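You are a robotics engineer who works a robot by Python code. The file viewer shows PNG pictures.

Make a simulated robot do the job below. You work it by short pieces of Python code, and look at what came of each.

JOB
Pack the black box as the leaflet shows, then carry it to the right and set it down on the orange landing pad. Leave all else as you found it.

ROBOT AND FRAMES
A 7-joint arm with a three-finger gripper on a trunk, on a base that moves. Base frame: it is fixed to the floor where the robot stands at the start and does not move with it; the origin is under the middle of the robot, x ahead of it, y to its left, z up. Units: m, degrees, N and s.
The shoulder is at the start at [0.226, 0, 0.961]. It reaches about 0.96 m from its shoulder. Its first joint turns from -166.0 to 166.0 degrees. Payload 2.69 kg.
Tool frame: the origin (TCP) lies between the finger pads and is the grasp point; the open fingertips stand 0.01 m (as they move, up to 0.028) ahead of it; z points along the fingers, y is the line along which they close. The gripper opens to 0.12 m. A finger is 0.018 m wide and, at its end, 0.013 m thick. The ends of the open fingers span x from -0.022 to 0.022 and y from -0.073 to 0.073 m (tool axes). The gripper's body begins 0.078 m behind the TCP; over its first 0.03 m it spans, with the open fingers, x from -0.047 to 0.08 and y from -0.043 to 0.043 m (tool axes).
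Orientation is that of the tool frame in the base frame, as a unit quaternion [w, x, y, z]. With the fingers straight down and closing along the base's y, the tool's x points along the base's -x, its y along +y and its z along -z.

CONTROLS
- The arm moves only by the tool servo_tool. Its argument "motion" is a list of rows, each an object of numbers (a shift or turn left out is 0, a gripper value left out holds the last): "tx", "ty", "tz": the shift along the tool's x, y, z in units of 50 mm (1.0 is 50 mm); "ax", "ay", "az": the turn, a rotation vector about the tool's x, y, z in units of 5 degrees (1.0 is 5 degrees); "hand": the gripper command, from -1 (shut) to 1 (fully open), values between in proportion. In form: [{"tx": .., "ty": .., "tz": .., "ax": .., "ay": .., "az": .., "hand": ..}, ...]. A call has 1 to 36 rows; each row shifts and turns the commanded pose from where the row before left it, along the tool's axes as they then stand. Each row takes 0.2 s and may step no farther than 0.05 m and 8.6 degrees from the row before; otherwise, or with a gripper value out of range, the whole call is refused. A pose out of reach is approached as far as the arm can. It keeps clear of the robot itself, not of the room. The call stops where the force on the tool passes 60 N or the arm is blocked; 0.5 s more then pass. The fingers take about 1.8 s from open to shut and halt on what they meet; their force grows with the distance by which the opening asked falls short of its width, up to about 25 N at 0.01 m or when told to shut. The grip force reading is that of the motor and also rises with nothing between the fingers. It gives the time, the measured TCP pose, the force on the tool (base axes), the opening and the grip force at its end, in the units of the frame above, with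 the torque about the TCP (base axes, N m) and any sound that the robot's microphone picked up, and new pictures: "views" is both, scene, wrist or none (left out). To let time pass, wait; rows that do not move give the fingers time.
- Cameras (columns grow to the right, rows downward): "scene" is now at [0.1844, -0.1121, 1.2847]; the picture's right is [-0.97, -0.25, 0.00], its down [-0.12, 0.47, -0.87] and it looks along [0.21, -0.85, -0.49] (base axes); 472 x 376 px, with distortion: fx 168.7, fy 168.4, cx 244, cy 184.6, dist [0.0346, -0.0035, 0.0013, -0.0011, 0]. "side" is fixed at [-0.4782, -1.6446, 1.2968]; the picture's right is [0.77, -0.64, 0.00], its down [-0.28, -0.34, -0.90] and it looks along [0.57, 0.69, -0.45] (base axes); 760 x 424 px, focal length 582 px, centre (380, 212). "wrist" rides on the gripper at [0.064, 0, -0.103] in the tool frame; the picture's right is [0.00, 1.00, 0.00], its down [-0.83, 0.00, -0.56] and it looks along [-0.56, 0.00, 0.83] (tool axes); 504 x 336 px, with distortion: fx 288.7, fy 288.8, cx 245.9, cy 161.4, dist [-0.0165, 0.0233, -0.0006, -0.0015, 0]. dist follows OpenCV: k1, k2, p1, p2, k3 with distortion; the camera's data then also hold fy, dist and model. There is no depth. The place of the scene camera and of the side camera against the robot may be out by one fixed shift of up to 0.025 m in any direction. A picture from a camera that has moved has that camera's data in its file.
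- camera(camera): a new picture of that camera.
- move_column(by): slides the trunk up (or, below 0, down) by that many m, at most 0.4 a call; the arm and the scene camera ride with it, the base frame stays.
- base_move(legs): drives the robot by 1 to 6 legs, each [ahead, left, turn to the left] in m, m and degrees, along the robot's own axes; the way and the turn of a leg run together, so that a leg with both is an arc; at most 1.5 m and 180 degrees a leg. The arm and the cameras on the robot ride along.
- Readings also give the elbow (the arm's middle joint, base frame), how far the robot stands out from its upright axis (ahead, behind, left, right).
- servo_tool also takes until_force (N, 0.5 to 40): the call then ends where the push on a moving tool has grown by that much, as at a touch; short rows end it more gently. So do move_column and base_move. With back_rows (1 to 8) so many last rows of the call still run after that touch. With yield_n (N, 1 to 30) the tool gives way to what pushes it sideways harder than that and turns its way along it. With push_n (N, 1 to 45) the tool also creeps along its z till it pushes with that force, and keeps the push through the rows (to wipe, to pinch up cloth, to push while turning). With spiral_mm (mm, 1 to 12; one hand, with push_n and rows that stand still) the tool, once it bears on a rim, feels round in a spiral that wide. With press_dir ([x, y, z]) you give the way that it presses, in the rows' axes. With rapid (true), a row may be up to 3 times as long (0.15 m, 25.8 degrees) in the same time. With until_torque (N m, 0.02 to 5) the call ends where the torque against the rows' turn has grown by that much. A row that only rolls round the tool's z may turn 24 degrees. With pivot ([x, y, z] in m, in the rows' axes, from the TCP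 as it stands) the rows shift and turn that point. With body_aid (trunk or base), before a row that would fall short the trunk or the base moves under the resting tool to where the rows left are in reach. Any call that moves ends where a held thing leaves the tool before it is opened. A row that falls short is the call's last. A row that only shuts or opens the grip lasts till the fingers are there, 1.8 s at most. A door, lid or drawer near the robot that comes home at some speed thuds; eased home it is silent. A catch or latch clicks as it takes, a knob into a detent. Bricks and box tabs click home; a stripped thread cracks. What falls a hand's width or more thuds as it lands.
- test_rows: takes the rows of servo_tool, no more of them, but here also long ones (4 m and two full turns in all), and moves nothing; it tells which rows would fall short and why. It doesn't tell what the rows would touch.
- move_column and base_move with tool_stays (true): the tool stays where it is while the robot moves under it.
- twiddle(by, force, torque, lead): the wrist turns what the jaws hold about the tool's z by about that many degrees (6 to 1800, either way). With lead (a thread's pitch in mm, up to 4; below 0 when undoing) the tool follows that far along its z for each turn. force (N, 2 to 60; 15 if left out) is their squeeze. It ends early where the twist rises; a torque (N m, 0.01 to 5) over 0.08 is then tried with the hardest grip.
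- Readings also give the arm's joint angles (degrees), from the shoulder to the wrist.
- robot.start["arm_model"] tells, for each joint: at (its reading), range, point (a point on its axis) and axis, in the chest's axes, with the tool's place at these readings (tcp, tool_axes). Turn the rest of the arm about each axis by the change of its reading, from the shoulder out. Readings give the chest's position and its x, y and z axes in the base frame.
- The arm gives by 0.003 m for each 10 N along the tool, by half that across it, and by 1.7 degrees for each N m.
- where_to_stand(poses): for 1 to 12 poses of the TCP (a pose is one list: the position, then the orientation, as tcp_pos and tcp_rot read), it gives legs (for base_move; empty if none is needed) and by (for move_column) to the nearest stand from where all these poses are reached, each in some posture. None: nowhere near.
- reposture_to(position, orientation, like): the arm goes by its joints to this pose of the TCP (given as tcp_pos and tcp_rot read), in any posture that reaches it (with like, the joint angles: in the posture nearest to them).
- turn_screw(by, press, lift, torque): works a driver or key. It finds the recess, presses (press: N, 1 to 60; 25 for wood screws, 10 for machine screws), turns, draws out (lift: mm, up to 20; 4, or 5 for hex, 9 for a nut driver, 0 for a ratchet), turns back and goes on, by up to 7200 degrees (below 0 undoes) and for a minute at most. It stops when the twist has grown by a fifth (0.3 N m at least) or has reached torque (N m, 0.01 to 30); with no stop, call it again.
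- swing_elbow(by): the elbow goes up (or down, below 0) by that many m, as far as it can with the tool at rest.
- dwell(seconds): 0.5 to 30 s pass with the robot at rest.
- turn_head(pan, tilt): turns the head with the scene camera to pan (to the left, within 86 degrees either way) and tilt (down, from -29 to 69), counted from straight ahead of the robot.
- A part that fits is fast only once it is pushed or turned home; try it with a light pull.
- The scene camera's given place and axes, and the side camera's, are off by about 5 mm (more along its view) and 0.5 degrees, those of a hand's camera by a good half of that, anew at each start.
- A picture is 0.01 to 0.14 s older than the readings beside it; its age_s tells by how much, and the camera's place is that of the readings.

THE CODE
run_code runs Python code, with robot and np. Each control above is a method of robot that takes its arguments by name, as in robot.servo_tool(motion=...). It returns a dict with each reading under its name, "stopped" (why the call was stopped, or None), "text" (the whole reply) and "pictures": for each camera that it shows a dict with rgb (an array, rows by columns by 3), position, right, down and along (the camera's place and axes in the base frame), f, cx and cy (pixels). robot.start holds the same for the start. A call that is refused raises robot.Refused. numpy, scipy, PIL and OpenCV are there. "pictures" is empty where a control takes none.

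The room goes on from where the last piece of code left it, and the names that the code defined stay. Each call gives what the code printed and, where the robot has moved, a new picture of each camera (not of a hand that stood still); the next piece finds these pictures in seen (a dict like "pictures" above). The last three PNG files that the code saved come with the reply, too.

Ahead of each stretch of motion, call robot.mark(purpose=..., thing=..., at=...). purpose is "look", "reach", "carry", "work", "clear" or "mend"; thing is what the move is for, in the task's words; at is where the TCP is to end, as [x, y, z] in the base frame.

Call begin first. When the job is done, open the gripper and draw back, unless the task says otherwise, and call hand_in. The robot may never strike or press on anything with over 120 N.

Request:
begin()

```text
The code runs in /workdir/runs/start0.
time_s: 0.0
tcp_pos: [-0.1169, -0.3241, 0.9212]
tcp_rot: [0.0, -0.001, 1.0, -0.001]
wrist_force: [0.4, -0.3, 0.5]
torque: [0.02, 0.02, 0.0]
finger_gap: 0.1201
grasp_force: 0.0
joint angles: [81.5, 113.3, 79.3, 101.3, 65.0, 95.2, -6.1]
elbow: [0.2393, -0.3311, 1.1111]
trunk travel left (down, up): [-0.538, 0.075]
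robot x, y, heading: [0.0021, 0.0027, 0.2]
stands out: [0.322, 0.306, 0.306, 0.407]
chest position: [0.1256, 0.0009, 0.9608]
chest axes: [[1.0, 0.0, 0.0], [0.0, 1.0, 0.0], [0.0, 0.0, 1.0]]
head pan, tilt: [-75.8, 29.3]
at 0 s; pictures: scene, wrist, side
```

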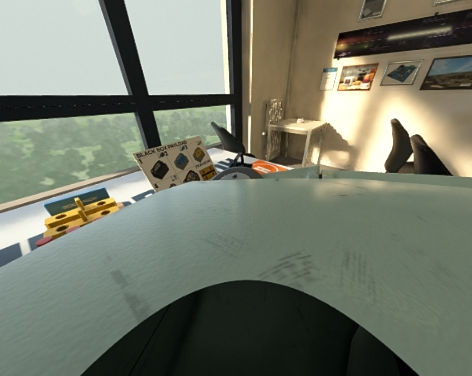

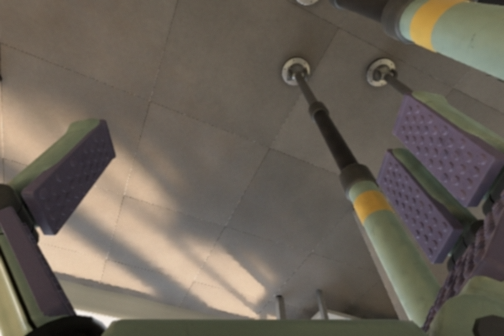

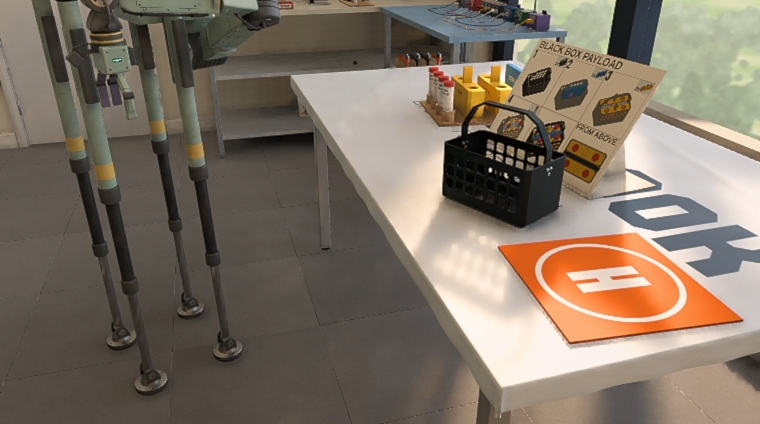

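```python
import json
from PIL import Image
s=robot.start
print(s.keys())
for k,v in s.items():
    if k not in('pictures','text'): print(k,v)
for c,p in s['pictures'].items():
    print(c,{k:(v if k!='rgb' else v.shape) for k,v in p.items()})
def crop(p,box,sc,name):
    im=Image.fromarray(p['rgb'] if isinstance(p,dict) else p).crop(box)
    im=im.resize((int(im.width*sc),int(im.height*sc)),Image.BICUBIC); im.save(name)
crop(s['pictures']['side'],(400,20,700,240),4,'a.png')
crop(s['pictures']['scene'],(20,120,300,260),4,'b.png')
import os;print(os.listdir('.'))
```

```text
dict_keys(['stopped', 'text', 'time_s', 'tcp_pos', 'tcp_rot', 'wrist_force', 'torque', 'finger_gap', 'grasp_force', 'joint angles', 'elbow', 'trunk travel left (down, up)', 'robot x, y, heading', 'stands out', 'chest position', 'chest axes', 'head pan, tilt', 'pictures', 'arm_model'])
stopped None
time_s 0.0
tcp_pos [-0.1169, -0.3241, 0.9212]
tcp_rot [0.0, -0.001, 1.0, -0.001]
wrist_force [0.4, -0.3, 0.5]
torque [0.02, 0.02, 0.0]
finger_gap 0.1201
grasp_force 0.0
joint angles [81.5, 113.3, 79.3, 101.3, 65.0, 95.2, -6.1]
elbow [0.2393, -0.3311, 1.1111]
trunk travel left (down, up) [-0.538, 0.075]
robot x, y, heading [0.0021, 0.0027, 0.2]
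stands out [0.322, 0.306, 0.306, 0.407]
chest position [0.1256, 0.0009, 0.9608]
chest axes [[1.0, 0.0, 0.0], [0.0, 1.0, 0.0], [0.0, 0.0, 1.0]]
head pan, tilt [-75.8, 29.3]
arm_model {'at': [81.5, 113.27, 79.32, 101.25, 65.02, 95.16, -6.1], 'range': [[-164.0, 164.0], [-66.0, 124.0], [-147.0, 147.0], [2.0, 147.0], [-164.0, 164.0], [-115.0, 115.0], [-172.0, 172.0]], 'point': [[0.1, 0.0, 0.1], [0.1, 0.0, 0.0], [0.1147, -0.0981, 0.0427], [0.1142, -0.3297, 0.1482], [-0.0019, -0.3494, 0.1734], [-0.2444, -0.3235, 0.1954], [-0.2444, -0.3235, 0.1254]], 'axis': [[0.0, 0.0, -1.0], [-0.989, -0.1478, 0.0], [0.1358, -0.9086, 0.395], [-0.1259, -0.4113, -0.9028], [-0.9903, 0.1059, 0.0899], [-0.1063, -0.9943, 0.0], [-0.0001, 0.0, -1.0]], 'slides': [False, False, False, False, False, False, False], 'tcp': [-0.2444, -0.3235, -0.04], 'tool_axes': [[-1.0, 0.0, 0.0001], [0.0, 1.0, 0.0], [-0.0001, 0.0, -1.0]]}
scene {'position': array([ 0.1844, -0.1121,  1.2847]), 'right': array([-0.9694, -0.2456,  0.    ]), 'down': array([-0.1202,  0.4745, -0.872 ]), 'along': array([ 0.2141, -0.8453, -0.4895]), 'f': 168.7, 'cx': 244.0, 'cy': 184.6, 'fy': 168.4, 'dist': array([ 0.0346, -0.0035,  0.0013, -0.0011,  0.    ]), 'model': 'radial', 'age_s': 0.034, 'rgb': (376, 472, 3)}
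wrist {'position': array([-0.1824, -0.3232,  1.0238]), 'right': array([-0.0037,  1.    , -0.0013]), 'down': array([0.8309, 0.0038, 0.5565]), 'along': array([ 0.5565,  0.001 , -0.8309]), 'f': 288.7, 'cx': 245.9, 'cy': 161.4, 'fy': 288.8, 'dist': array([-0.0165,  0.0233, -0.0006, -0.0015,  0.    ]), 'model': 'radial', 'age_s': 0.038, 'rgb': (336, 504, 3)}
side {'position': array([-0.4782, -1.6446,  1.2968]), 'right': array([ 0.7696, -0.6385,  0.    ]), 'down': array([-0.2847, -0.3432, -0.8951]), 'along': array([ 0.5715,  0.6888, -0.4459]), 'f': 582.5, 'cx': 380.0, 'cy': 212.0, 'age_s': 0.065, 'rgb': (424, 760, 3)}
['now.json', '.link', '.new', 'a.png', '.mark', '.shown', 'printed.txt', 'pics', 'b.png']
at 0 s; pictures: a.png, b.png
```

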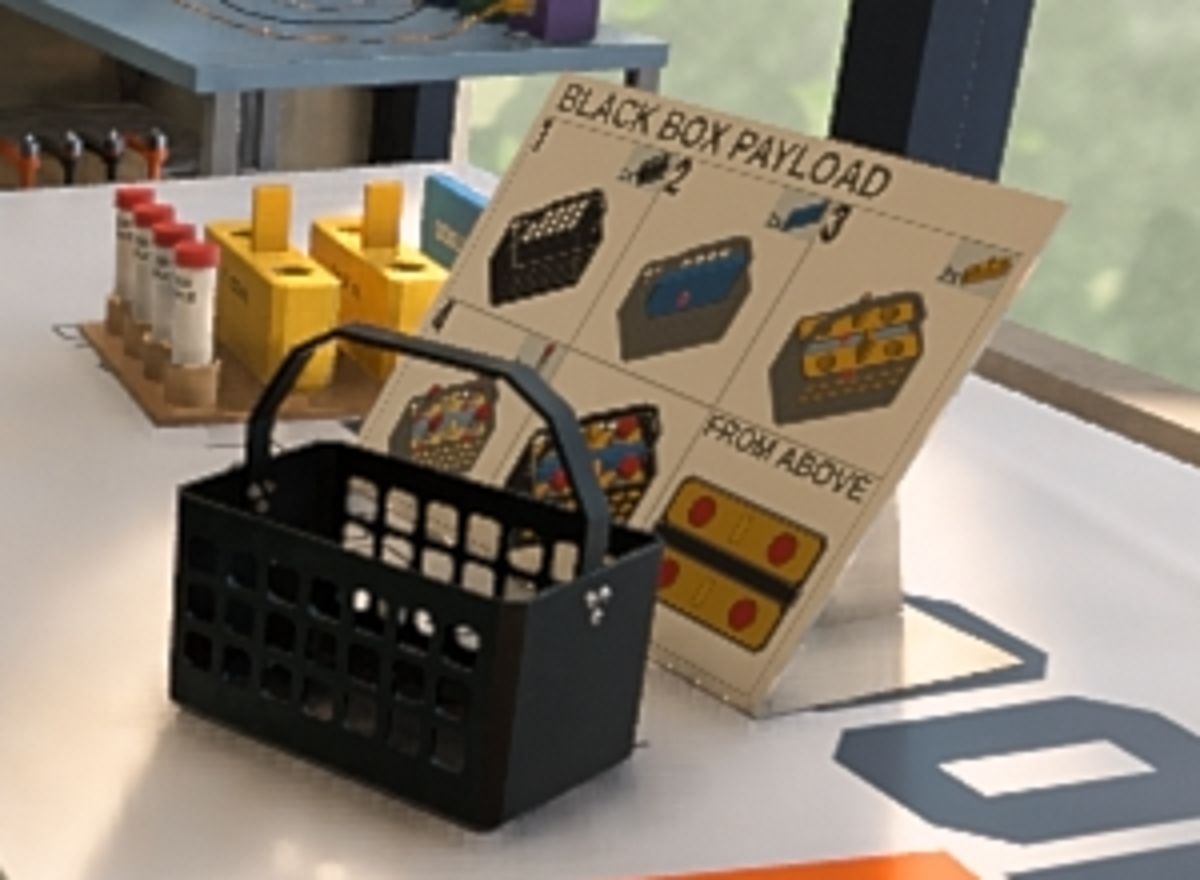

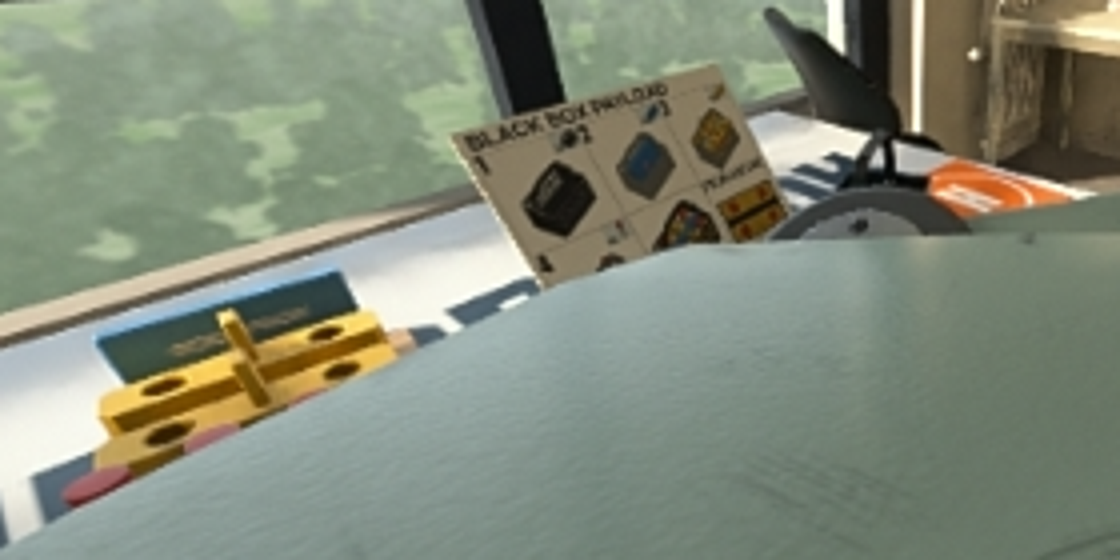

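```python
import cv2
from scipy.spatial.transform import Rotation as Rot
np.set_printoptions(precision=4,suppress=True)
def Kd(p):
    K=np.array([[p['f'],0,p['cx']],[0,p.get('fy',p['f']),p['cy']],[0,0,1.]]); return K,np.array(p.get('dist',np.zeros(5)),float)
def Rc(p): return np.array([p['right'],p['down'],p['along']],float)
def ray(p,u,v):
    K,d=Kd(p); x=cv2.undistortPointsIter(np.array([[[u,v]]],float),K,d,None,None,(3,50,1e-9))[0,0]
    r=Rc(p).T@np.array([x[0],x[1],1]); return np.array(p['position'],float),r/np.linalg.norm(r)
def proj(p,X):
    K,d=Kd(p); X=(np.atleast_2d(X)-p['position'])@Rc(p).T
    return cv2.projectPoints(X.reshape(-1,1,3),np.zeros(3),np.zeros(3),K,d)[0].reshape(-1,2)
def onz(p,u,v,z):
    o,r=ray(p,u,v); return o+r*(z-o[2])/r[2]
def tri(*obs):
    A=np.zeros((3,3));b=np.zeros(3);rs=[ray(*o) for o in obs]
    for o,r in rs:
        M=np.eye(3)-np.outer(r,r);A+=M;b+=M@o
    X=np.linalg.solve(A,b)
    return X,[float(np.linalg.norm(np.cross(X-o,r))) for o,r in rs]
S0=s['pictures']['side'];H0=s['pictures']['scene']
print(tri((S0,540,38.5),(H0,132.5,153)))
print(tri((S0,667,71),(H0,200,136)))
print('tab near',tri((S0,468,66),(H0,80,210)))
print('tab far',tri((S0,496,65.5),(H0,76.5,198)))
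print('blue',tri((S0,508,63.5),(H0,44,204.5)))
for z in (.7,.75,.8):
  print(z,[onz(S0,*q,z) for q in[(290,75),(503,388),(498,246),(637,233),(743,320),(570,343),(444,196),(521,227),(559,208)]])
print([onz(S0,*q,0.0) for q in[(150,385),(228,352),(121,342),(190,312),(325,249)]])
```

```text
(array([ 0.8479, -0.7052,  1.0281]), [0.005205457308518209, 0.005205457308517946])
(array([ 0.7252, -1.1049,  1.0263]), [4.0922558722643156e-05, 4.092255872234471e-05])
tab near (array([ 0.8639, -0.4459,  0.9062]), [0.0011110489857288986, 0.0011110489857289693])
tab far (array([ 0.94  , -0.4932,  0.9093]), [0.005565718959789152, 0.005565718959788987])
blue (array([ 1.0481, -0.4524,  0.8917]), [0.003444149860536328, 0.0034441498605363484])
0.7 [array([0.8391, 0.5566, 0.7   ]), array([ 0.0616, -1.2695,  0.7   ]), array([ 0.3733, -0.9983,  0.7   ]), array([ 0.6461, -1.152 ,  0.7   ]), array([ 0.4955, -1.4229,  0.7   ]), array([ 0.2212, -1.2727,  0.7   ]), array([ 0.4622, -0.7549,  0.7   ]), array([ 0.4769, -0.976 ,  0.7   ]), array([ 0.621 , -0.9729,  0.7   ])]
0.75 [array([0.7288, 0.3722, 0.75  ]), array([ 0.0164, -1.3009,  0.75  ]), array([ 0.302 , -1.0525,  0.75  ]), array([ 0.5519, -1.1932,  0.75  ]), array([ 0.414 , -1.4415,  0.75  ]), array([ 0.1626, -1.3038,  0.75  ]), array([ 0.3834, -0.8295,  0.75  ]), array([ 0.3968, -1.032 ,  0.75  ]), array([ 0.5289, -1.0292,  0.75  ])]
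0.8 [array([0.6184, 0.1878, 0.8   ]), array([-0.0288, -1.3323,  0.8   ]), array([ 0.2307, -1.1066,  0.8   ]), array([ 0.4577, -1.2345,  0.8   ]), array([ 0.3324, -1.4601,  0.8   ]), array([ 0.104, -1.335,  0.8  ]), array([ 0.3046, -0.904 ,  0.8   ]), array([ 0.3168, -1.088 ,  0.8   ]), array([ 0.4368, -1.0854,  0.8   ])]
[array([-0.1446, -0.116 ,  0.    ]), array([ 0.1148, -0.1283,  0.    ]), array([-0.1453,  0.1552,  0.    ]), array([0.1092, 0.1682, 0.    ]), array([0.7618, 0.2314, 0.    ])]
at 0 s; pictures: none, as the robot has not moved
```

```python
robot.mark(purpose="look",thing="black box, leaflet and parts",at=s['tcp_pos'])
r=robot.turn_head(pan=-30,tilt=30)
print(r['text'])
H1=r['pictures']['scene']
crop(H1,(0,0,472,376),2.5,'a.png')
```

```text
time_s: 1.5
tcp_pos: [-0.1169, -0.3241, 0.9212]
tcp_rot: [0.0, -0.001, 1.0, -0.001]
wrist_force: [-0.6, -0.7, 0.1]
torque: [-0.01, -0.01, 0.0]
finger_gap: 0.1201
grasp_force: 0.1
joint angles: [81.5, 113.3, 79.3, 101.3, 65.0, 95.2, -6.1]
elbow: [0.2393, -0.3311, 1.1111]
trunk travel left (down, up): [-0.538, 0.075]
robot x, y, heading: [0.0021, 0.0027, 0.2]
stands out: [0.306, 0.306, 0.306, 0.407]
chest position: [0.1256, 0.0009, 0.9608]
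chest axes: [[1.0, 0.0, 0.0], [0.0, 1.0, 0.0], [0.0, 0.0, 1.0]]
head pan, tilt: [-30.0, 30.0]
at 2 s; pictures: scene, wrist, side, a.png
```

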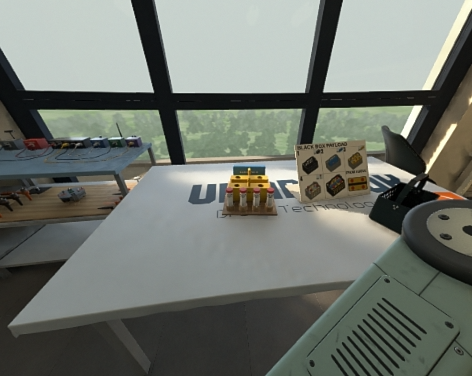

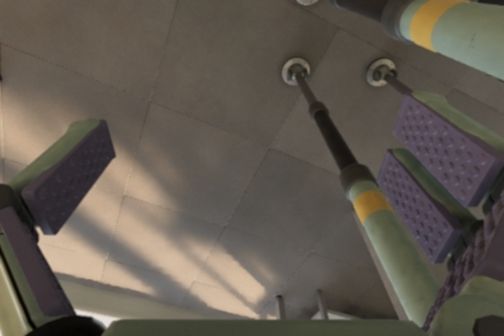

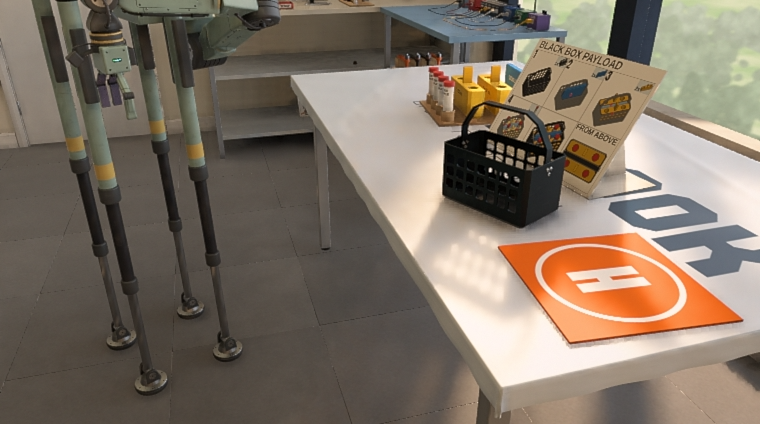

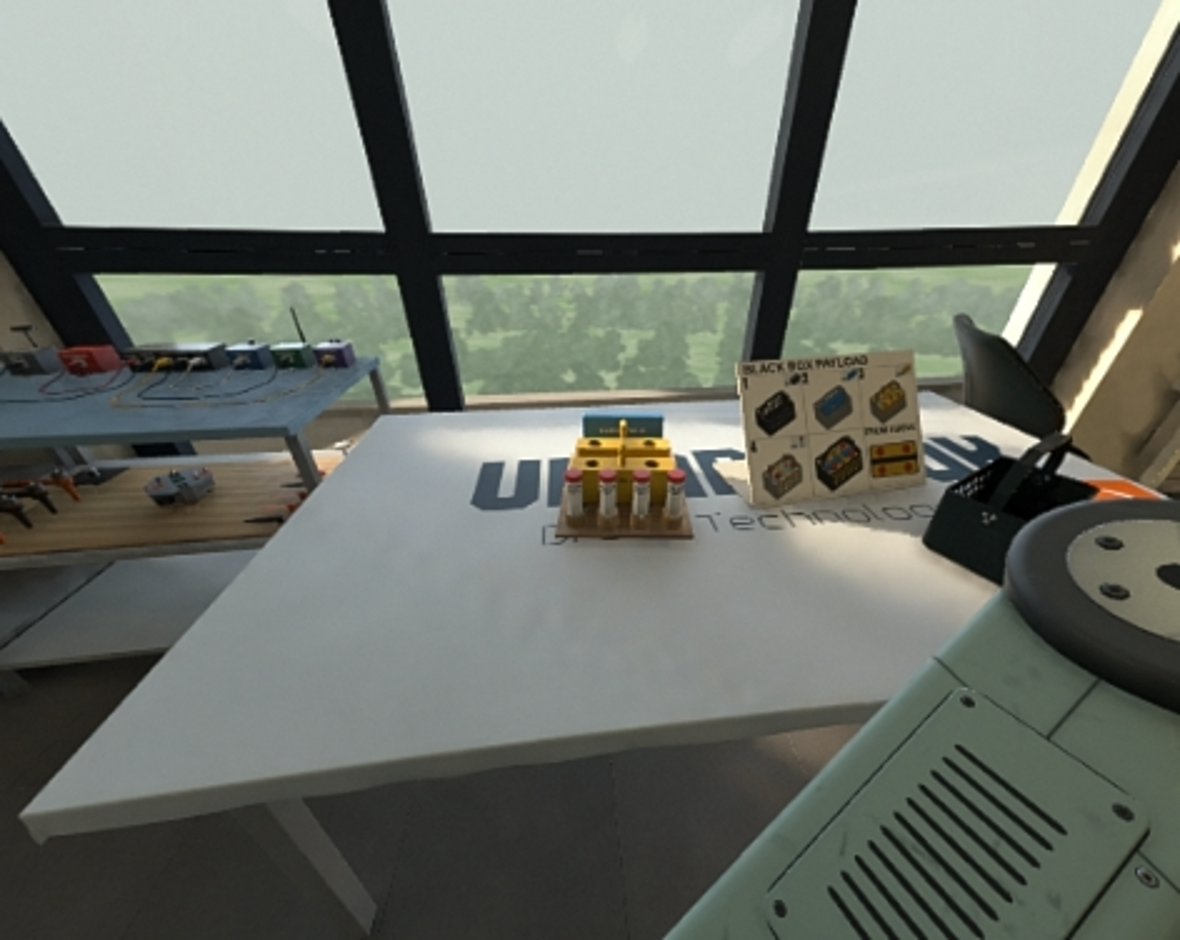

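```python
def avg(cam,n=6):
    ps=[robot.camera(camera=cam)['pictures'][cam] for i in range(n)]
    p=dict(ps[-1]); p['rgb']=np.mean([q['rgb'] for q in ps],0).round().astype(np.uint8); return p
H1=avg('scene');S1=avg('side')
print({k:v for k,v in H1.items() if k!='rgb'})
crop(H1,(210,150,290,230),12,'a.png')
crop(H1,(290,135,450,235),7,'b.png')
crop(S1,(410,50,530,140),9,'c.png')
print(tri((S1,290,75),(H1,7.5,326.5)))
print(tri((S1,540,38.5),(H1,295,145)))
print(tri((S1,667,71),(H1,365.5,140.5)))
print(tri((S1,589,198),(H1,370,194.5)))
print(tri((S1,419.5,101.5),(H1,222,213.5)))
print(tri((S1,439,125),(H1,277,213.5)))
```

```text
{'position': array([ 0.2557, -0.0577,  1.2833]), 'right': array([-0.5007, -0.8656,  0.    ]), 'down': array([-0.4326,  0.2502, -0.8662]), 'along': array([ 0.7498, -0.4337, -0.4997]), 'f': 168.7, 'cx': 244.0, 'cy': 184.6, 'fy': 168.4, 'dist': array([ 0.0346, -0.0035,  0.0013, -0.0011,  0.    ]), 'model': 'radial', 'age_s': 0.024}
(array([0.7169, 0.3391, 0.7617]), [0.007713867161195607, 0.007713867161195504])
(array([ 0.8533, -0.7012,  1.0258]), [0.004103493465285541, 0.004103493465285473])
(array([ 0.7313, -1.1021,  1.0246]), [0.0003043843794822879, 0.00030438437948214204])
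(array([ 0.5937, -1.0573,  0.7639]), [0.0004944481341685778, 0.0004944481341685452])
(array([ 0.8338, -0.2746,  0.769 ]), [0.0067225435851356544, 0.006722543585135887])
(array([ 0.7052, -0.4952,  0.7698]), [0.006743836381604249, 0.006743836381604133])
at 2 s; pictures: a.png, b.png, c.png
```

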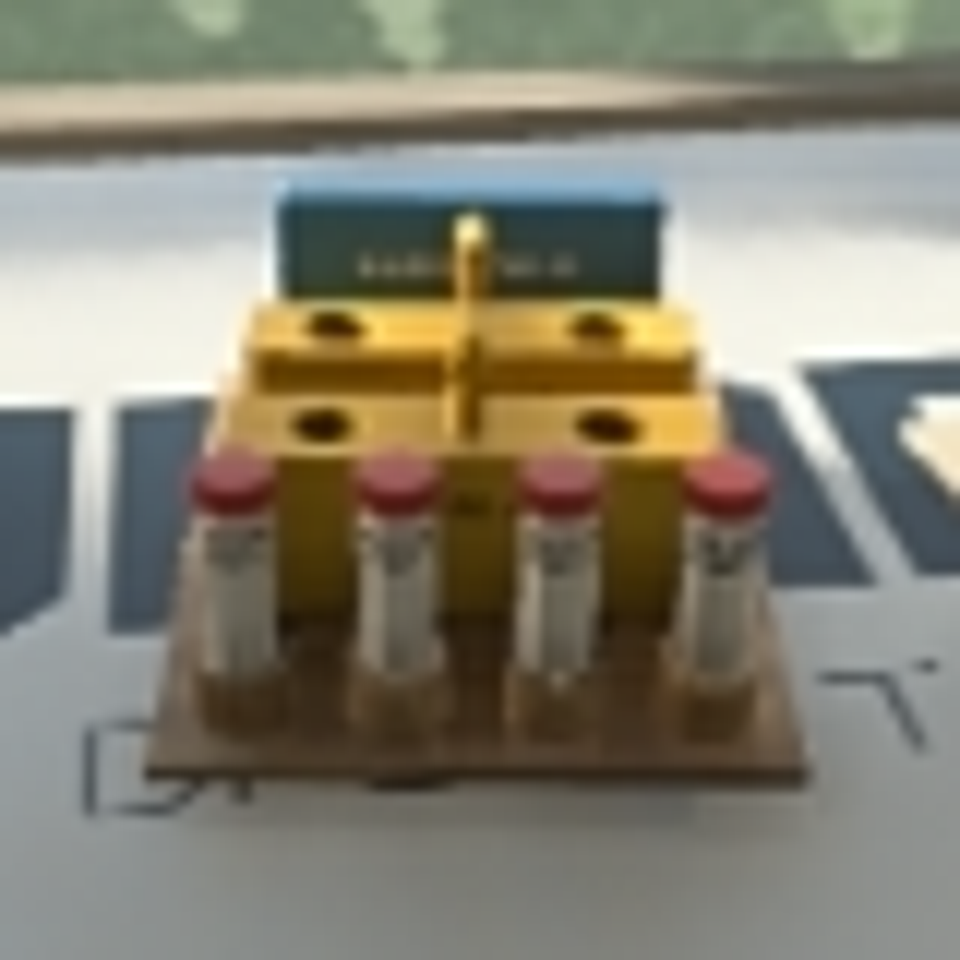

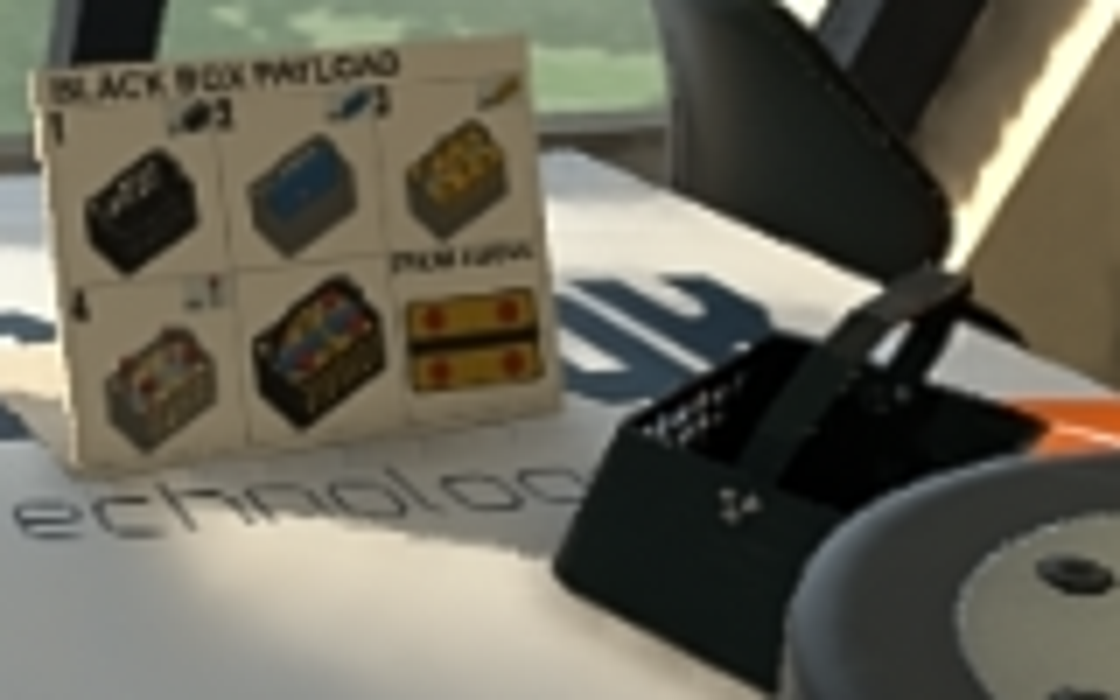

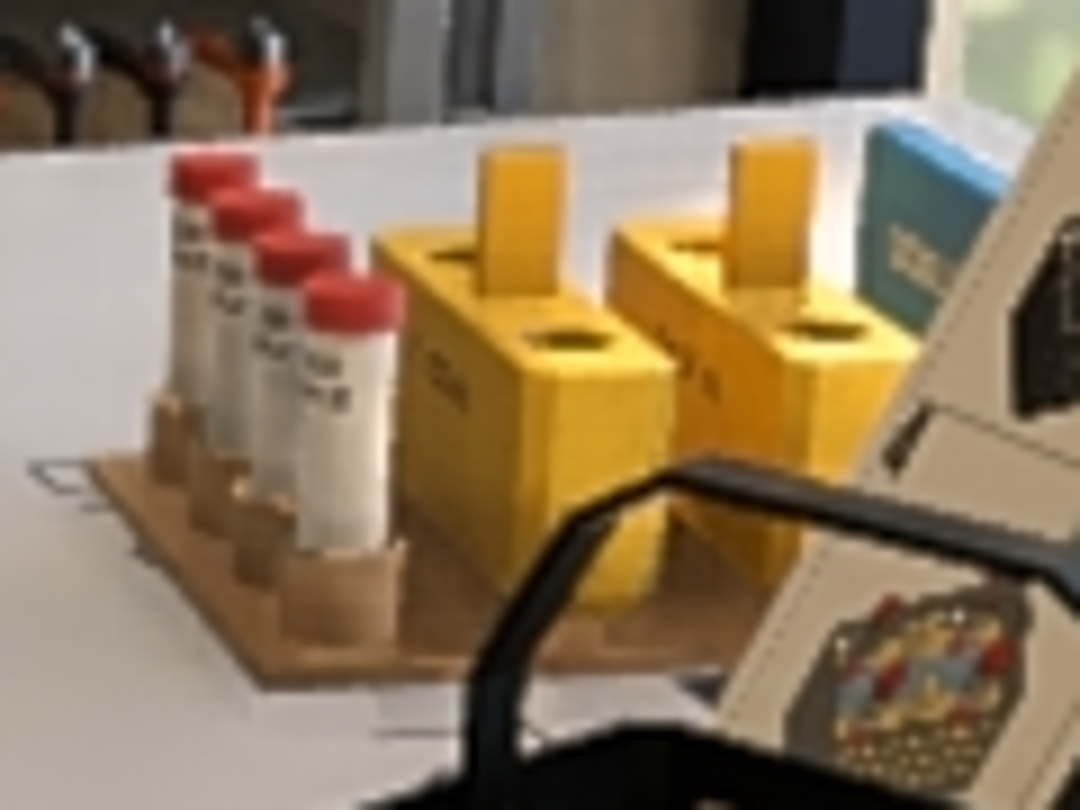

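```python
TL=np.array([0.8533,-0.7012,1.0258]);TR=np.array([0.7313,-1.1021,1.0246]);BR=np.array([0.5937,-1.0573,0.7639]);BL=TL+BR-TR
def rect(p,TL,TR,BL,W,Hh,name,m=0.03):
    u,v=np.meshgrid(np.linspace(-m,1+m,W),np.linspace(-m,1+m,Hh))
    X=TL+u[...,None]*(TR-TL)+v[...,None]*(BL-TL)
    q=proj(p,X.reshape(-1,3)).reshape(Hh,W,2).astype(np.float32)
    im=cv2.remap(p['rgb'],q[...,0],q[...,1],cv2.INTER_CUBIC); Image.fromarray(im).save(name); return im
rect(S1,TL,TR,BL,1260,900,'a.png')
def gam(a,g=0.5): return (255*(a/255.)**g).astype(np.uint8)
crop(gam(S1['rgb']),(430,90,580,235),7,'b.png')
```

```text
at 2 s; pictures: a.png, b.png
```

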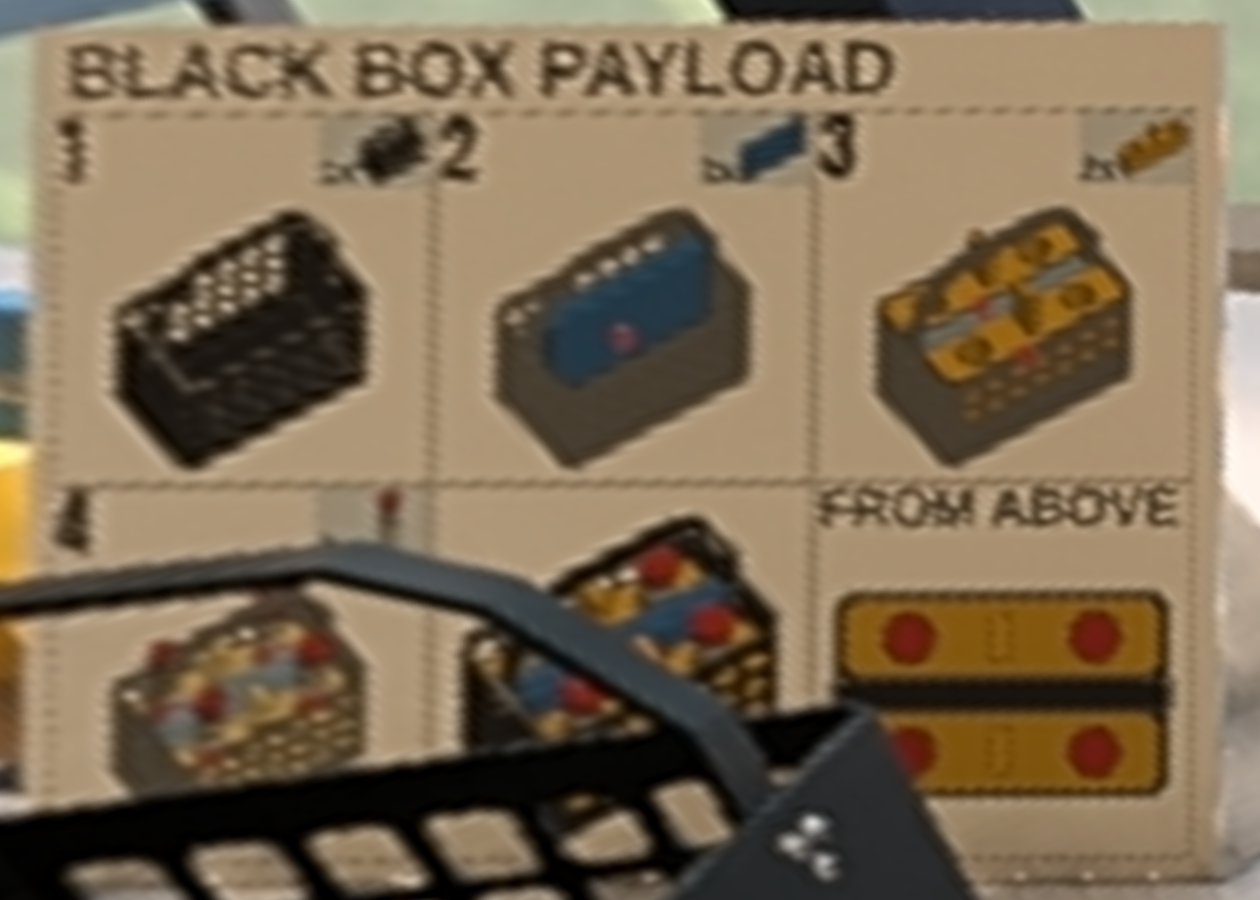

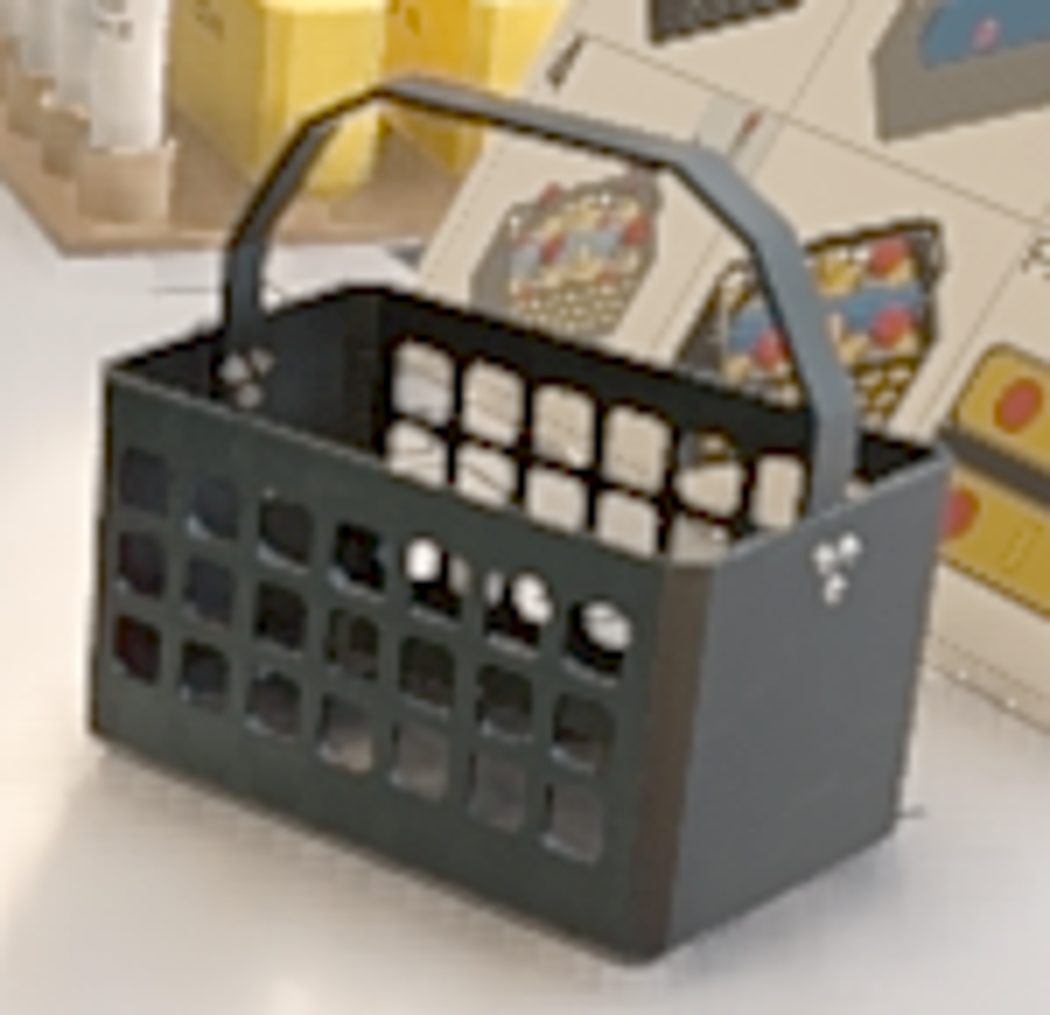

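```python
ZT=0.762
def sc(u,v,box,k): return (box[0]+u/k-0.5,box[1]+v/k-0.5)
bb=(430,90)
pts={'nl':(92,730),'nr1':(625,962),'nr2':(660,958),'fr':(895,828)}
P={k:onz(S1,*sc(*v,bb,7),ZT) for k,v in pts.items()}
print(P)
d=P['nl']-P['nr1'];print(np.linalg.norm(d),np.degrees(np.arctan2(d[1],d[0]))-90)
d=P['fr']-P['nr2'];print(np.linalg.norm(d),np.degrees(np.arctan2(d[1],d[0])))
def hgt(p,u,v,X):
    o,r=ray(p,u,v); t=((X[:2]-o[:2])@r[:2])/(r[:2]@r[:2]); return o+t*r
print(hgt(S1,*sc(106,368,bb,7),P['nl']),hgt(S1,*sc(668,562,bb,7),P['nr1']),hgt(S1,*sc(950,458,bb,7),P['fr']))
hb=(290,135)
print('handle R',tri((S1,*sc(690,155,bb,7)),(H1,*sc(955,272,hb,7))))
print('rivet L',tri((S1,*sc(245,375,bb,7)),(H1,*sc(738,505,hb,7))))
a=(210,150);c=(410,50)
for n,q1,q2 in [('v1',(232,474),(213,160)),('v2',(398,474),(255,197)),('v3',(560,474),(301,238)),('v4',(728,474),(352,283)),('tab1',(468,345),(523,147)),('tab2',(472,225),(773,140)),('blueL',(280,190),(885,124)),('h1L',(323,425),(462,257)),('h1R',(608,427),(568,340)),('h2L',(333,326),(705,247)),('h2R',(598,328),(825,331))]:
    print(n,tri((H1,*sc(*q1,a,12)),(S1,*sc(*q2,c,9))))
print('blue',onz(H1,*sc(280,190,a,12),0.889),onz(H1,*sc(664,190,a,12),0.889))
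print('edge',[onz(S1,*q,ZT) for q in[(290,75),(503,388)]])
print('pad',[onz(S1,*q,ZT+.003) for q in[(498,246),(637,233),(743,320),(570,343)]])
crop(gam(S1['rgb'],.7),(20,0,320,200),4,'a.png')
```

```text
{'nl': array([ 0.3705, -0.8373,  0.762 ]), 'nr1': array([ 0.3745, -1.0425,  0.762 ]), 'nr2': array([ 0.384 , -1.0472,  0.762 ]), 'fr': array([ 0.505 , -1.0399,  0.762 ])}
0.2052177084122627 1.1415056227161244
0.12124542946171496 3.4649556419541865
[ 0.3694 -0.8362  0.8817] [ 0.3738 -1.0414  0.8825] [ 0.5049 -1.0397  0.8796]
handle R (array([ 0.4301, -0.9944,  0.9751]), [0.002841096231714145, 0.0028410962317141878])
rivet L (array([ 0.428 , -0.8413,  0.8693]), [0.0022072846962593747, 0.0022072846962594224])
v1 (array([ 0.8434, -0.3198,  0.8865]), [0.00428264715013872, 0.004282647150138487])
v2 (array([ 0.8116, -0.3727,  0.8873]), [0.004124108286510464, 0.004124108286509908])
v3 (array([ 0.7815, -0.4247,  0.8873]), [0.004139966128304216, 0.004139966128304071])
v4 (array([ 0.7504, -0.4787,  0.8873]), [0.0041169879891425586, 0.004116987989142895])
tab1 (array([ 0.8698, -0.438 ,  0.903 ]), [0.0006180977927872431, 0.0006180977927873507])
tab2 (array([ 0.9454, -0.4864,  0.9086]), [0.005436591609211853, 0.005436591609212088])
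blueL (array([ 1.0553, -0.4469,  0.8924]), [0.005508731441705915, 0.005508731441705997])
h1L (array([ 0.9017, -0.3881,  0.857 ]), [0.005567627014270501, 0.005567627014270356])
h1R (array([ 0.843 , -0.4909,  0.8566]), [0.004759430286887943, 0.004759430286888386])
h2L (array([ 0.9782, -0.4336,  0.8574]), [0.005586978105208045, 0.00558697810520768])
h2R (array([ 0.9183, -0.5377,  0.8569]), [0.005000065094276892, 0.005000065094277063])
blue [ 1.075  -0.4564  0.889 ] [ 0.9816 -0.6179  0.889 ]
edge [array([0.7023, 0.328 , 0.762 ]), array([ 0.0056, -1.3084,  0.762 ])]
pad [array([ 0.2806, -1.0687,  0.765 ]), array([ 0.5236, -1.2056,  0.765 ]), array([ 0.3895, -1.4471,  0.765 ]), array([ 0.1451, -1.3132,  0.765 ])]
at 2 s; pictures: a.png
```

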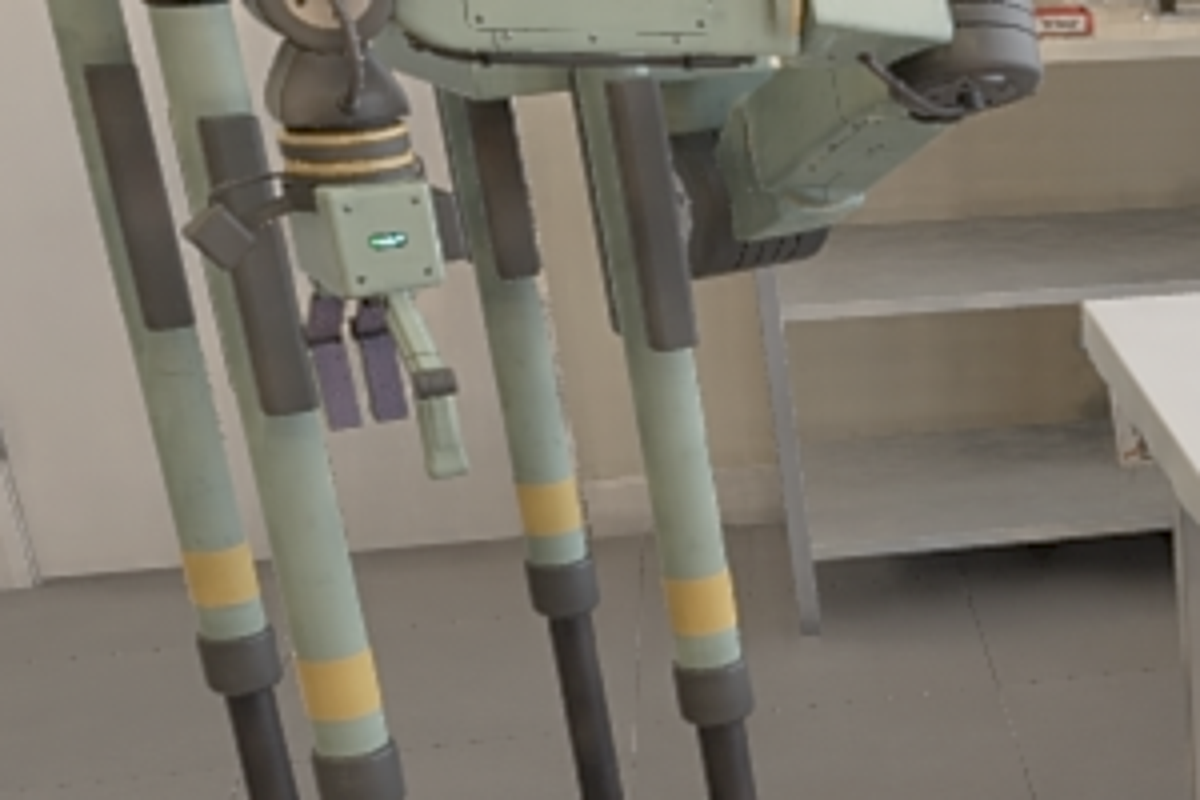

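```python
AM=s['arm_model']
from scipy.optimize import least_squares
def Rz(a): return Rot.from_euler('z',a,degrees=True).as_matrix()
def Ry(a): return Rot.from_euler('y',a,degrees=True).as_matrix()
def Rx(a): return Rot.from_euler('x',a,degrees=True).as_matrix()
def q2R(q): return Rot.from_quat([q[1],q[2],q[3],q[0]]).as_matrix()
def R2q(R):
    q=Rot.from_matrix(R).as_quat(); return [float(q[3]),float(q[0]),float(q[1]),float(q[2])]
RD=np.diag([-1.,1,-1])
def fk(q,pts=False):
    R=np.eye(3);t=np.zeros(3);PP=[]
    for i in range(7):
        a=np.array(AM['axis'][i]);a=a/np.linalg.norm(a);p=np.array(AM['point'][i])
        PP.append(R@p+t)
        Ri=Rot.from_rotvec(a*np.radians(q[i]-AM['at'][i])).as_matrix()
        t=t+R@(p-Ri@p);R=R@Ri
    o=(R@np.array(AM['tcp'])+t,R@np.array(AM['tool_axes']).T)
    return o+(np.array(PP),) if pts else o
print(fk([0]*7,True))
print(fk([0,60,0,60,0,60,0],True))
def pose(p,R): return [float(x) for x in p]+R2q(R)
poses={'blue':pose([1.02,-0.53,0.895],Rz(-30+90)@RD),
'blue_in':pose([0.40,-0.938,0.89],Ry(-17)@Rz(90)@RD),
'y2':pose([0.947,-0.486,0.89],Rz(-30)@Ry(-32)@Rz(180)@RD),
'y2in':pose([0.472,-0.938,0.89],Ry(32)@RD),
'y2up':pose([0.472,-0.938,1.03],Ry(32)@RD),
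'y1in':pose([0.398,-0.938,0.89],Ry(-32)@Rz(180)@RD)}
print(robot.where_to_stand(poses=[poses['blue']])['text'])
print(robot.where_to_stand(poses=list(poses.values()))['text'])
```

```text
(array([ 0.1001, -0.    , -0.9555]), array([[-1.    , -0.0001, -0.0001],
       [-0.0001,  1.    ,  0.    ],
       [ 0.0001,  0.    , -1.    ]]), array([[ 0.1   ,  0.    ,  0.1   ],
       [ 0.1   ,  0.    ,  0.    ],
       [ 0.1   ,  0.    , -0.108 ],
       [ 0.1353, -0.    , -0.36  ],
       [ 0.1001,  0.    , -0.4752],
       [ 0.1001, -0.    , -0.7201],
       [ 0.1001, -0.    , -0.7901]]))
(array([ 0.7589, -0.    ,  0.2355]), array([[ 1.    ,  0.0001,  0.0001],
       [-0.0001,  1.    ,  0.    ],
       [-0.0001, -0.    ,  1.    ]]), array([[ 0.1   ,  0.    ,  0.1   ],
       [ 0.1   ,  0.    ,  0.    ],
       [ 0.1935,  0.    , -0.054 ],
       [ 0.4295, -0.    , -0.1494],
       [ 0.5468, -0.    , -0.1223],
       [ 0.7589, -0.    ,  0.0001],
       [ 0.7589, -0.    ,  0.0701]]))
legs: [[0.3, -0.225, 0.0], [0.0, 0.0, -15.0]]
by: 0.0
legs: [[0.225, -0.375, 0.0], [0.0, 0.0, -30.0]]
by: 0.0
at 2 s; pictures: scene, wrist, side
```

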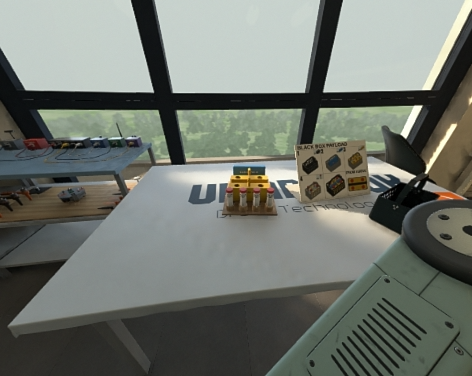

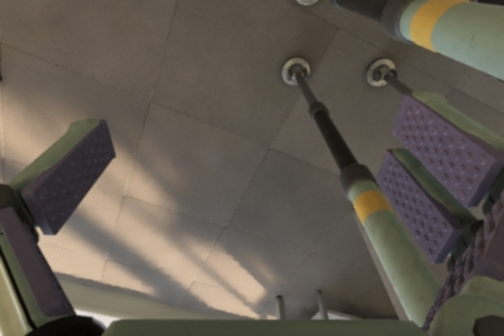

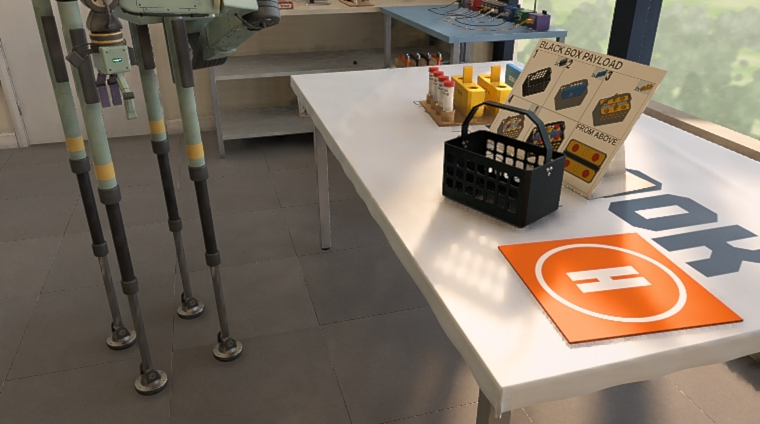

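```python
def row(p0,R0,p1,R1,hand=None):
    d=R0.T@(np.array(p1)-p0)/0.05; a=np.degrees(Rot.from_matrix(R0.T@R1).as_rotvec())/5
    r=dict(tx=d[0],ty=d[1],tz=d[2],ax=a[0],ay=a[1],az=a[2]); r={k:float(v) for k,v in r.items()}
    if hand is not None: r['hand']=float(hand)
    return r
p0=np.array(s['tcp_pos']);R0=q2R(s['tcp_rot'])
for dist in (0.55,0.62,0.66,0.69):
    print(dist,robot.where_to_stand(poses=[pose([0.226+dist,0,0.895],Rz(90)@RD)])['text'])
    W=[(p0,R0),(np.array([0.25,-0.5,0.95]),Rz(45)@RD),(np.array([0.65,-0.25,0.95]),Rz(90)@RD),(np.array([0.226+dist,0,0.895]),Rz(90)@RD)]
    print(robot.test_rows(motion=[row(*W[i],*W[i+1]) for i in range(3)])['text'])
print(robot.where_to_stand(poses=[pose([1.35,-0.6,0.895],Rz(90)@RD)])['text'])
```

```text
0.55 legs: []
by: 0.0
every row is in reach
0.62 legs: [[0.075, 0.0, 0.0]]
by: 0.0
every row is in reach
0.66 legs: [[0.15, 0.0, 0.0]]
by: 0.0
every row is in reach
0.69 legs: [[0.15, 0.0, 0.0]]
by: 0.0
every row is in reach
legs: None
by: None
at 2 s; pictures: scene, wrist, side
```

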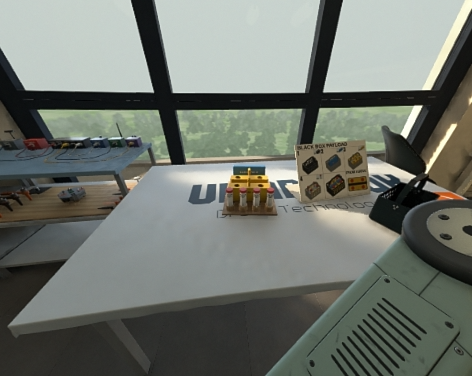

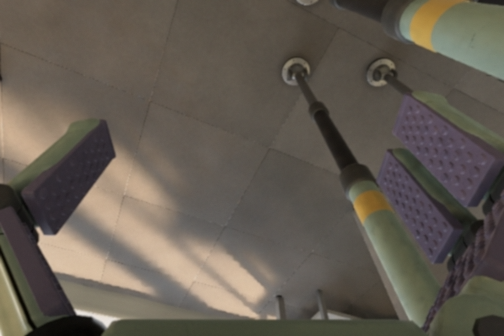

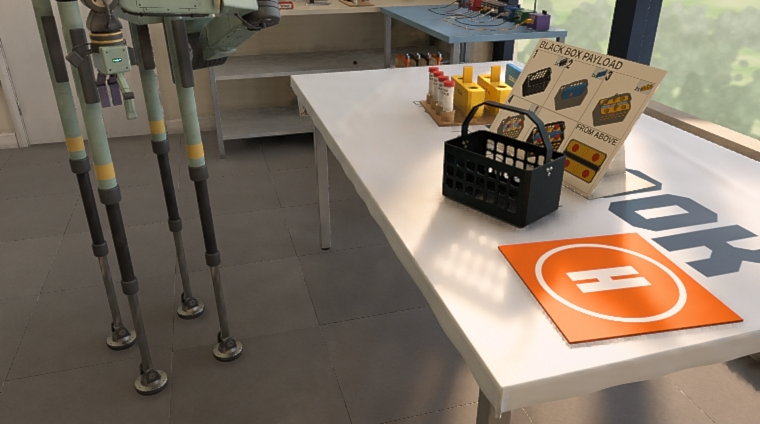

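```python
nT=np.array([0.920,-0.3917,0]);tT=np.array([0.3917,0.920,0])
for n_ in (1.15,1.25):
    X=nT*n_+tT*-0.09+[0,0,.895]
    r=robot.where_to_stand(poses=[pose(X,Rz(60)@RD)]); print(n_,r['legs'], None if not r['legs'] else np.array(r['legs'][0][:2])@nT[:2])
print(robot.where_to_stand(poses=[pose([0.335,-1.259,0.97],Rz(90)@RD),pose([0.435,-0.938,0.97],Rz(90)@RD)])['text'])
lo=np.array(AM['range'])[:,0];hi=np.array(AM['range'])[:,1]
def ik(p,R,q0,chest,Rch,w=0.0005):
    pc=Rch.T@(np.array(p)-chest);Rc_=Rch.T@R;q0=np.clip(np.array(q0,float),lo+.1,hi-.1)
    def f(q,w):
        a,b=fk(q); return np.r_[(a-pc)*5,Rot.from_matrix(b@Rc_.T).as_rotvec(),w*(q-q0)]
    o=least_squares(f,q0,bounds=(lo,hi),args=(w,)); o=least_squares(f,o.x,bounds=(lo,hi),args=(w/30,))
    return o.x.round(1),round(float(np.linalg.norm(o.fun[:6])),4),(Rch@fk(o.x,True)[2][3]+chest).round(3)
B=nT*0.29+tT*-0.25;Rb=Rz(-23);ch=B+Rb@[0.1235,0,1.03];print(B)
for k,v in poses.items():
    for flip in (0,180) if 'blue' in k else (0,):
      for j7 in(-90,90):
        print(k,flip,ik(v[:3],q2R(v[3:])@Rz(flip),[40 if k in('blue','y2') else 90,113,80,70,70,90,j7],ch,Rb))
```

```text
1.15 [[0.3, -0.225, 0.0], [0.0, 0.0, -15.0]] 0.3641325
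1.25 [[0.3, -0.225, 0.0], [0.0, 0.0, -15.0]] 0.3641325
legs: [[0.0, -0.75, 0.0]]
by: 0.0
[ 0.1689 -0.3436  0.    ]
blue 0 (array([-44.3,  99.5,  89. ,  59.3,  82.3,  95.7,  81.5]), 0.0, array([ 0.718, -0.335,  1.09 ]))
blue 0 (array([-44.1, 104. ,  97. ,  59.3,  74.4,  91.2,  82.4]), 0.0, array([ 0.714, -0.338,  1.113]))
blue 180 (array([-44.1, 104. ,  97. ,  59.3,  74.4,  91.2, -97.5]), 0.0, array([ 0.714, -0.338,  1.113]))
blue 180 (array([-46.1, 124. , 147. ,  71.8, 164. , -53. , 133.6]), 0.7018, array([ 0.672, -0.325,  1.207]))
blue_in 0 (array([ 21.2, 111.9,  96. , 100.2,  79.7,  94.1, -52. ]), 0.0, array([ 0.59 , -0.69 ,  1.161]))
blue_in 0 (array([ 39.3, 124. , 147. , 135.6, 164. ,  60.4, 172. ]), 1.4937, array([ 0.504, -0.719,  1.207]))
blue_in 180 (array([ 20.8, 106. ,  90.9, 100.2,  84.6, 100. , 127.2]), 0.0, array([ 0.6  , -0.696,  1.129]))
blue_in 180 (array([ 21.2, 111.9,  96. , 100.2,  79.7,  94.1, 128. ]), 0.0, array([ 0.59 , -0.69 ,  1.161]))
y2 0 (array([-79.6,  97.1,  86. , 110.5,  96.2,  62.3, -27.6]), 0.0, array([ 0.6  , -0.152,  1.077]))
y2 0 (array([-36.4, 124. , 147. , 126.7, 164. ,  69.3, 172. ]), 1.3311, array([ 0.686, -0.377,  1.207]))
y2in 0 (array([  3.9,  73.2,  62.9,  90.6,  77.6, 102.6,  60.5]), 0.0, array([ 0.672, -0.617,  0.941]))
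y2in 0 (array([-2. , 92.8, 84.1, 90.6, 57.5, 83.7, 68.2]), 0.0, array([ 0.697, -0.593,  1.051]))
y2up 0 (array([ 12.4,  82.1,  47.3,  82.3,  73.5, 115. ,  53. ]), 0.0, array([ 0.653, -0.661,  1.004]))
y2up 0 (array([ 2.4, 98.5, 69.4, 82.3, 53.8, 97.8, 61.8]), 0.0, array([ 0.68 , -0.613,  1.095]))
y1in 0 (array([  33.4,  123.8,  112.9,   99.2,   76.3,   91.8, -145.1]), 0.0, array([ 0.517, -0.704,  1.219]))
y1in 0 (array([ 33.8, 124. , 112.6, 117.2,  91.9,  90.8, 172. ]), 0.5719, array([ 0.515, -0.705,  1.22 ]))
at 2 s; pictures: scene, wrist, side
```

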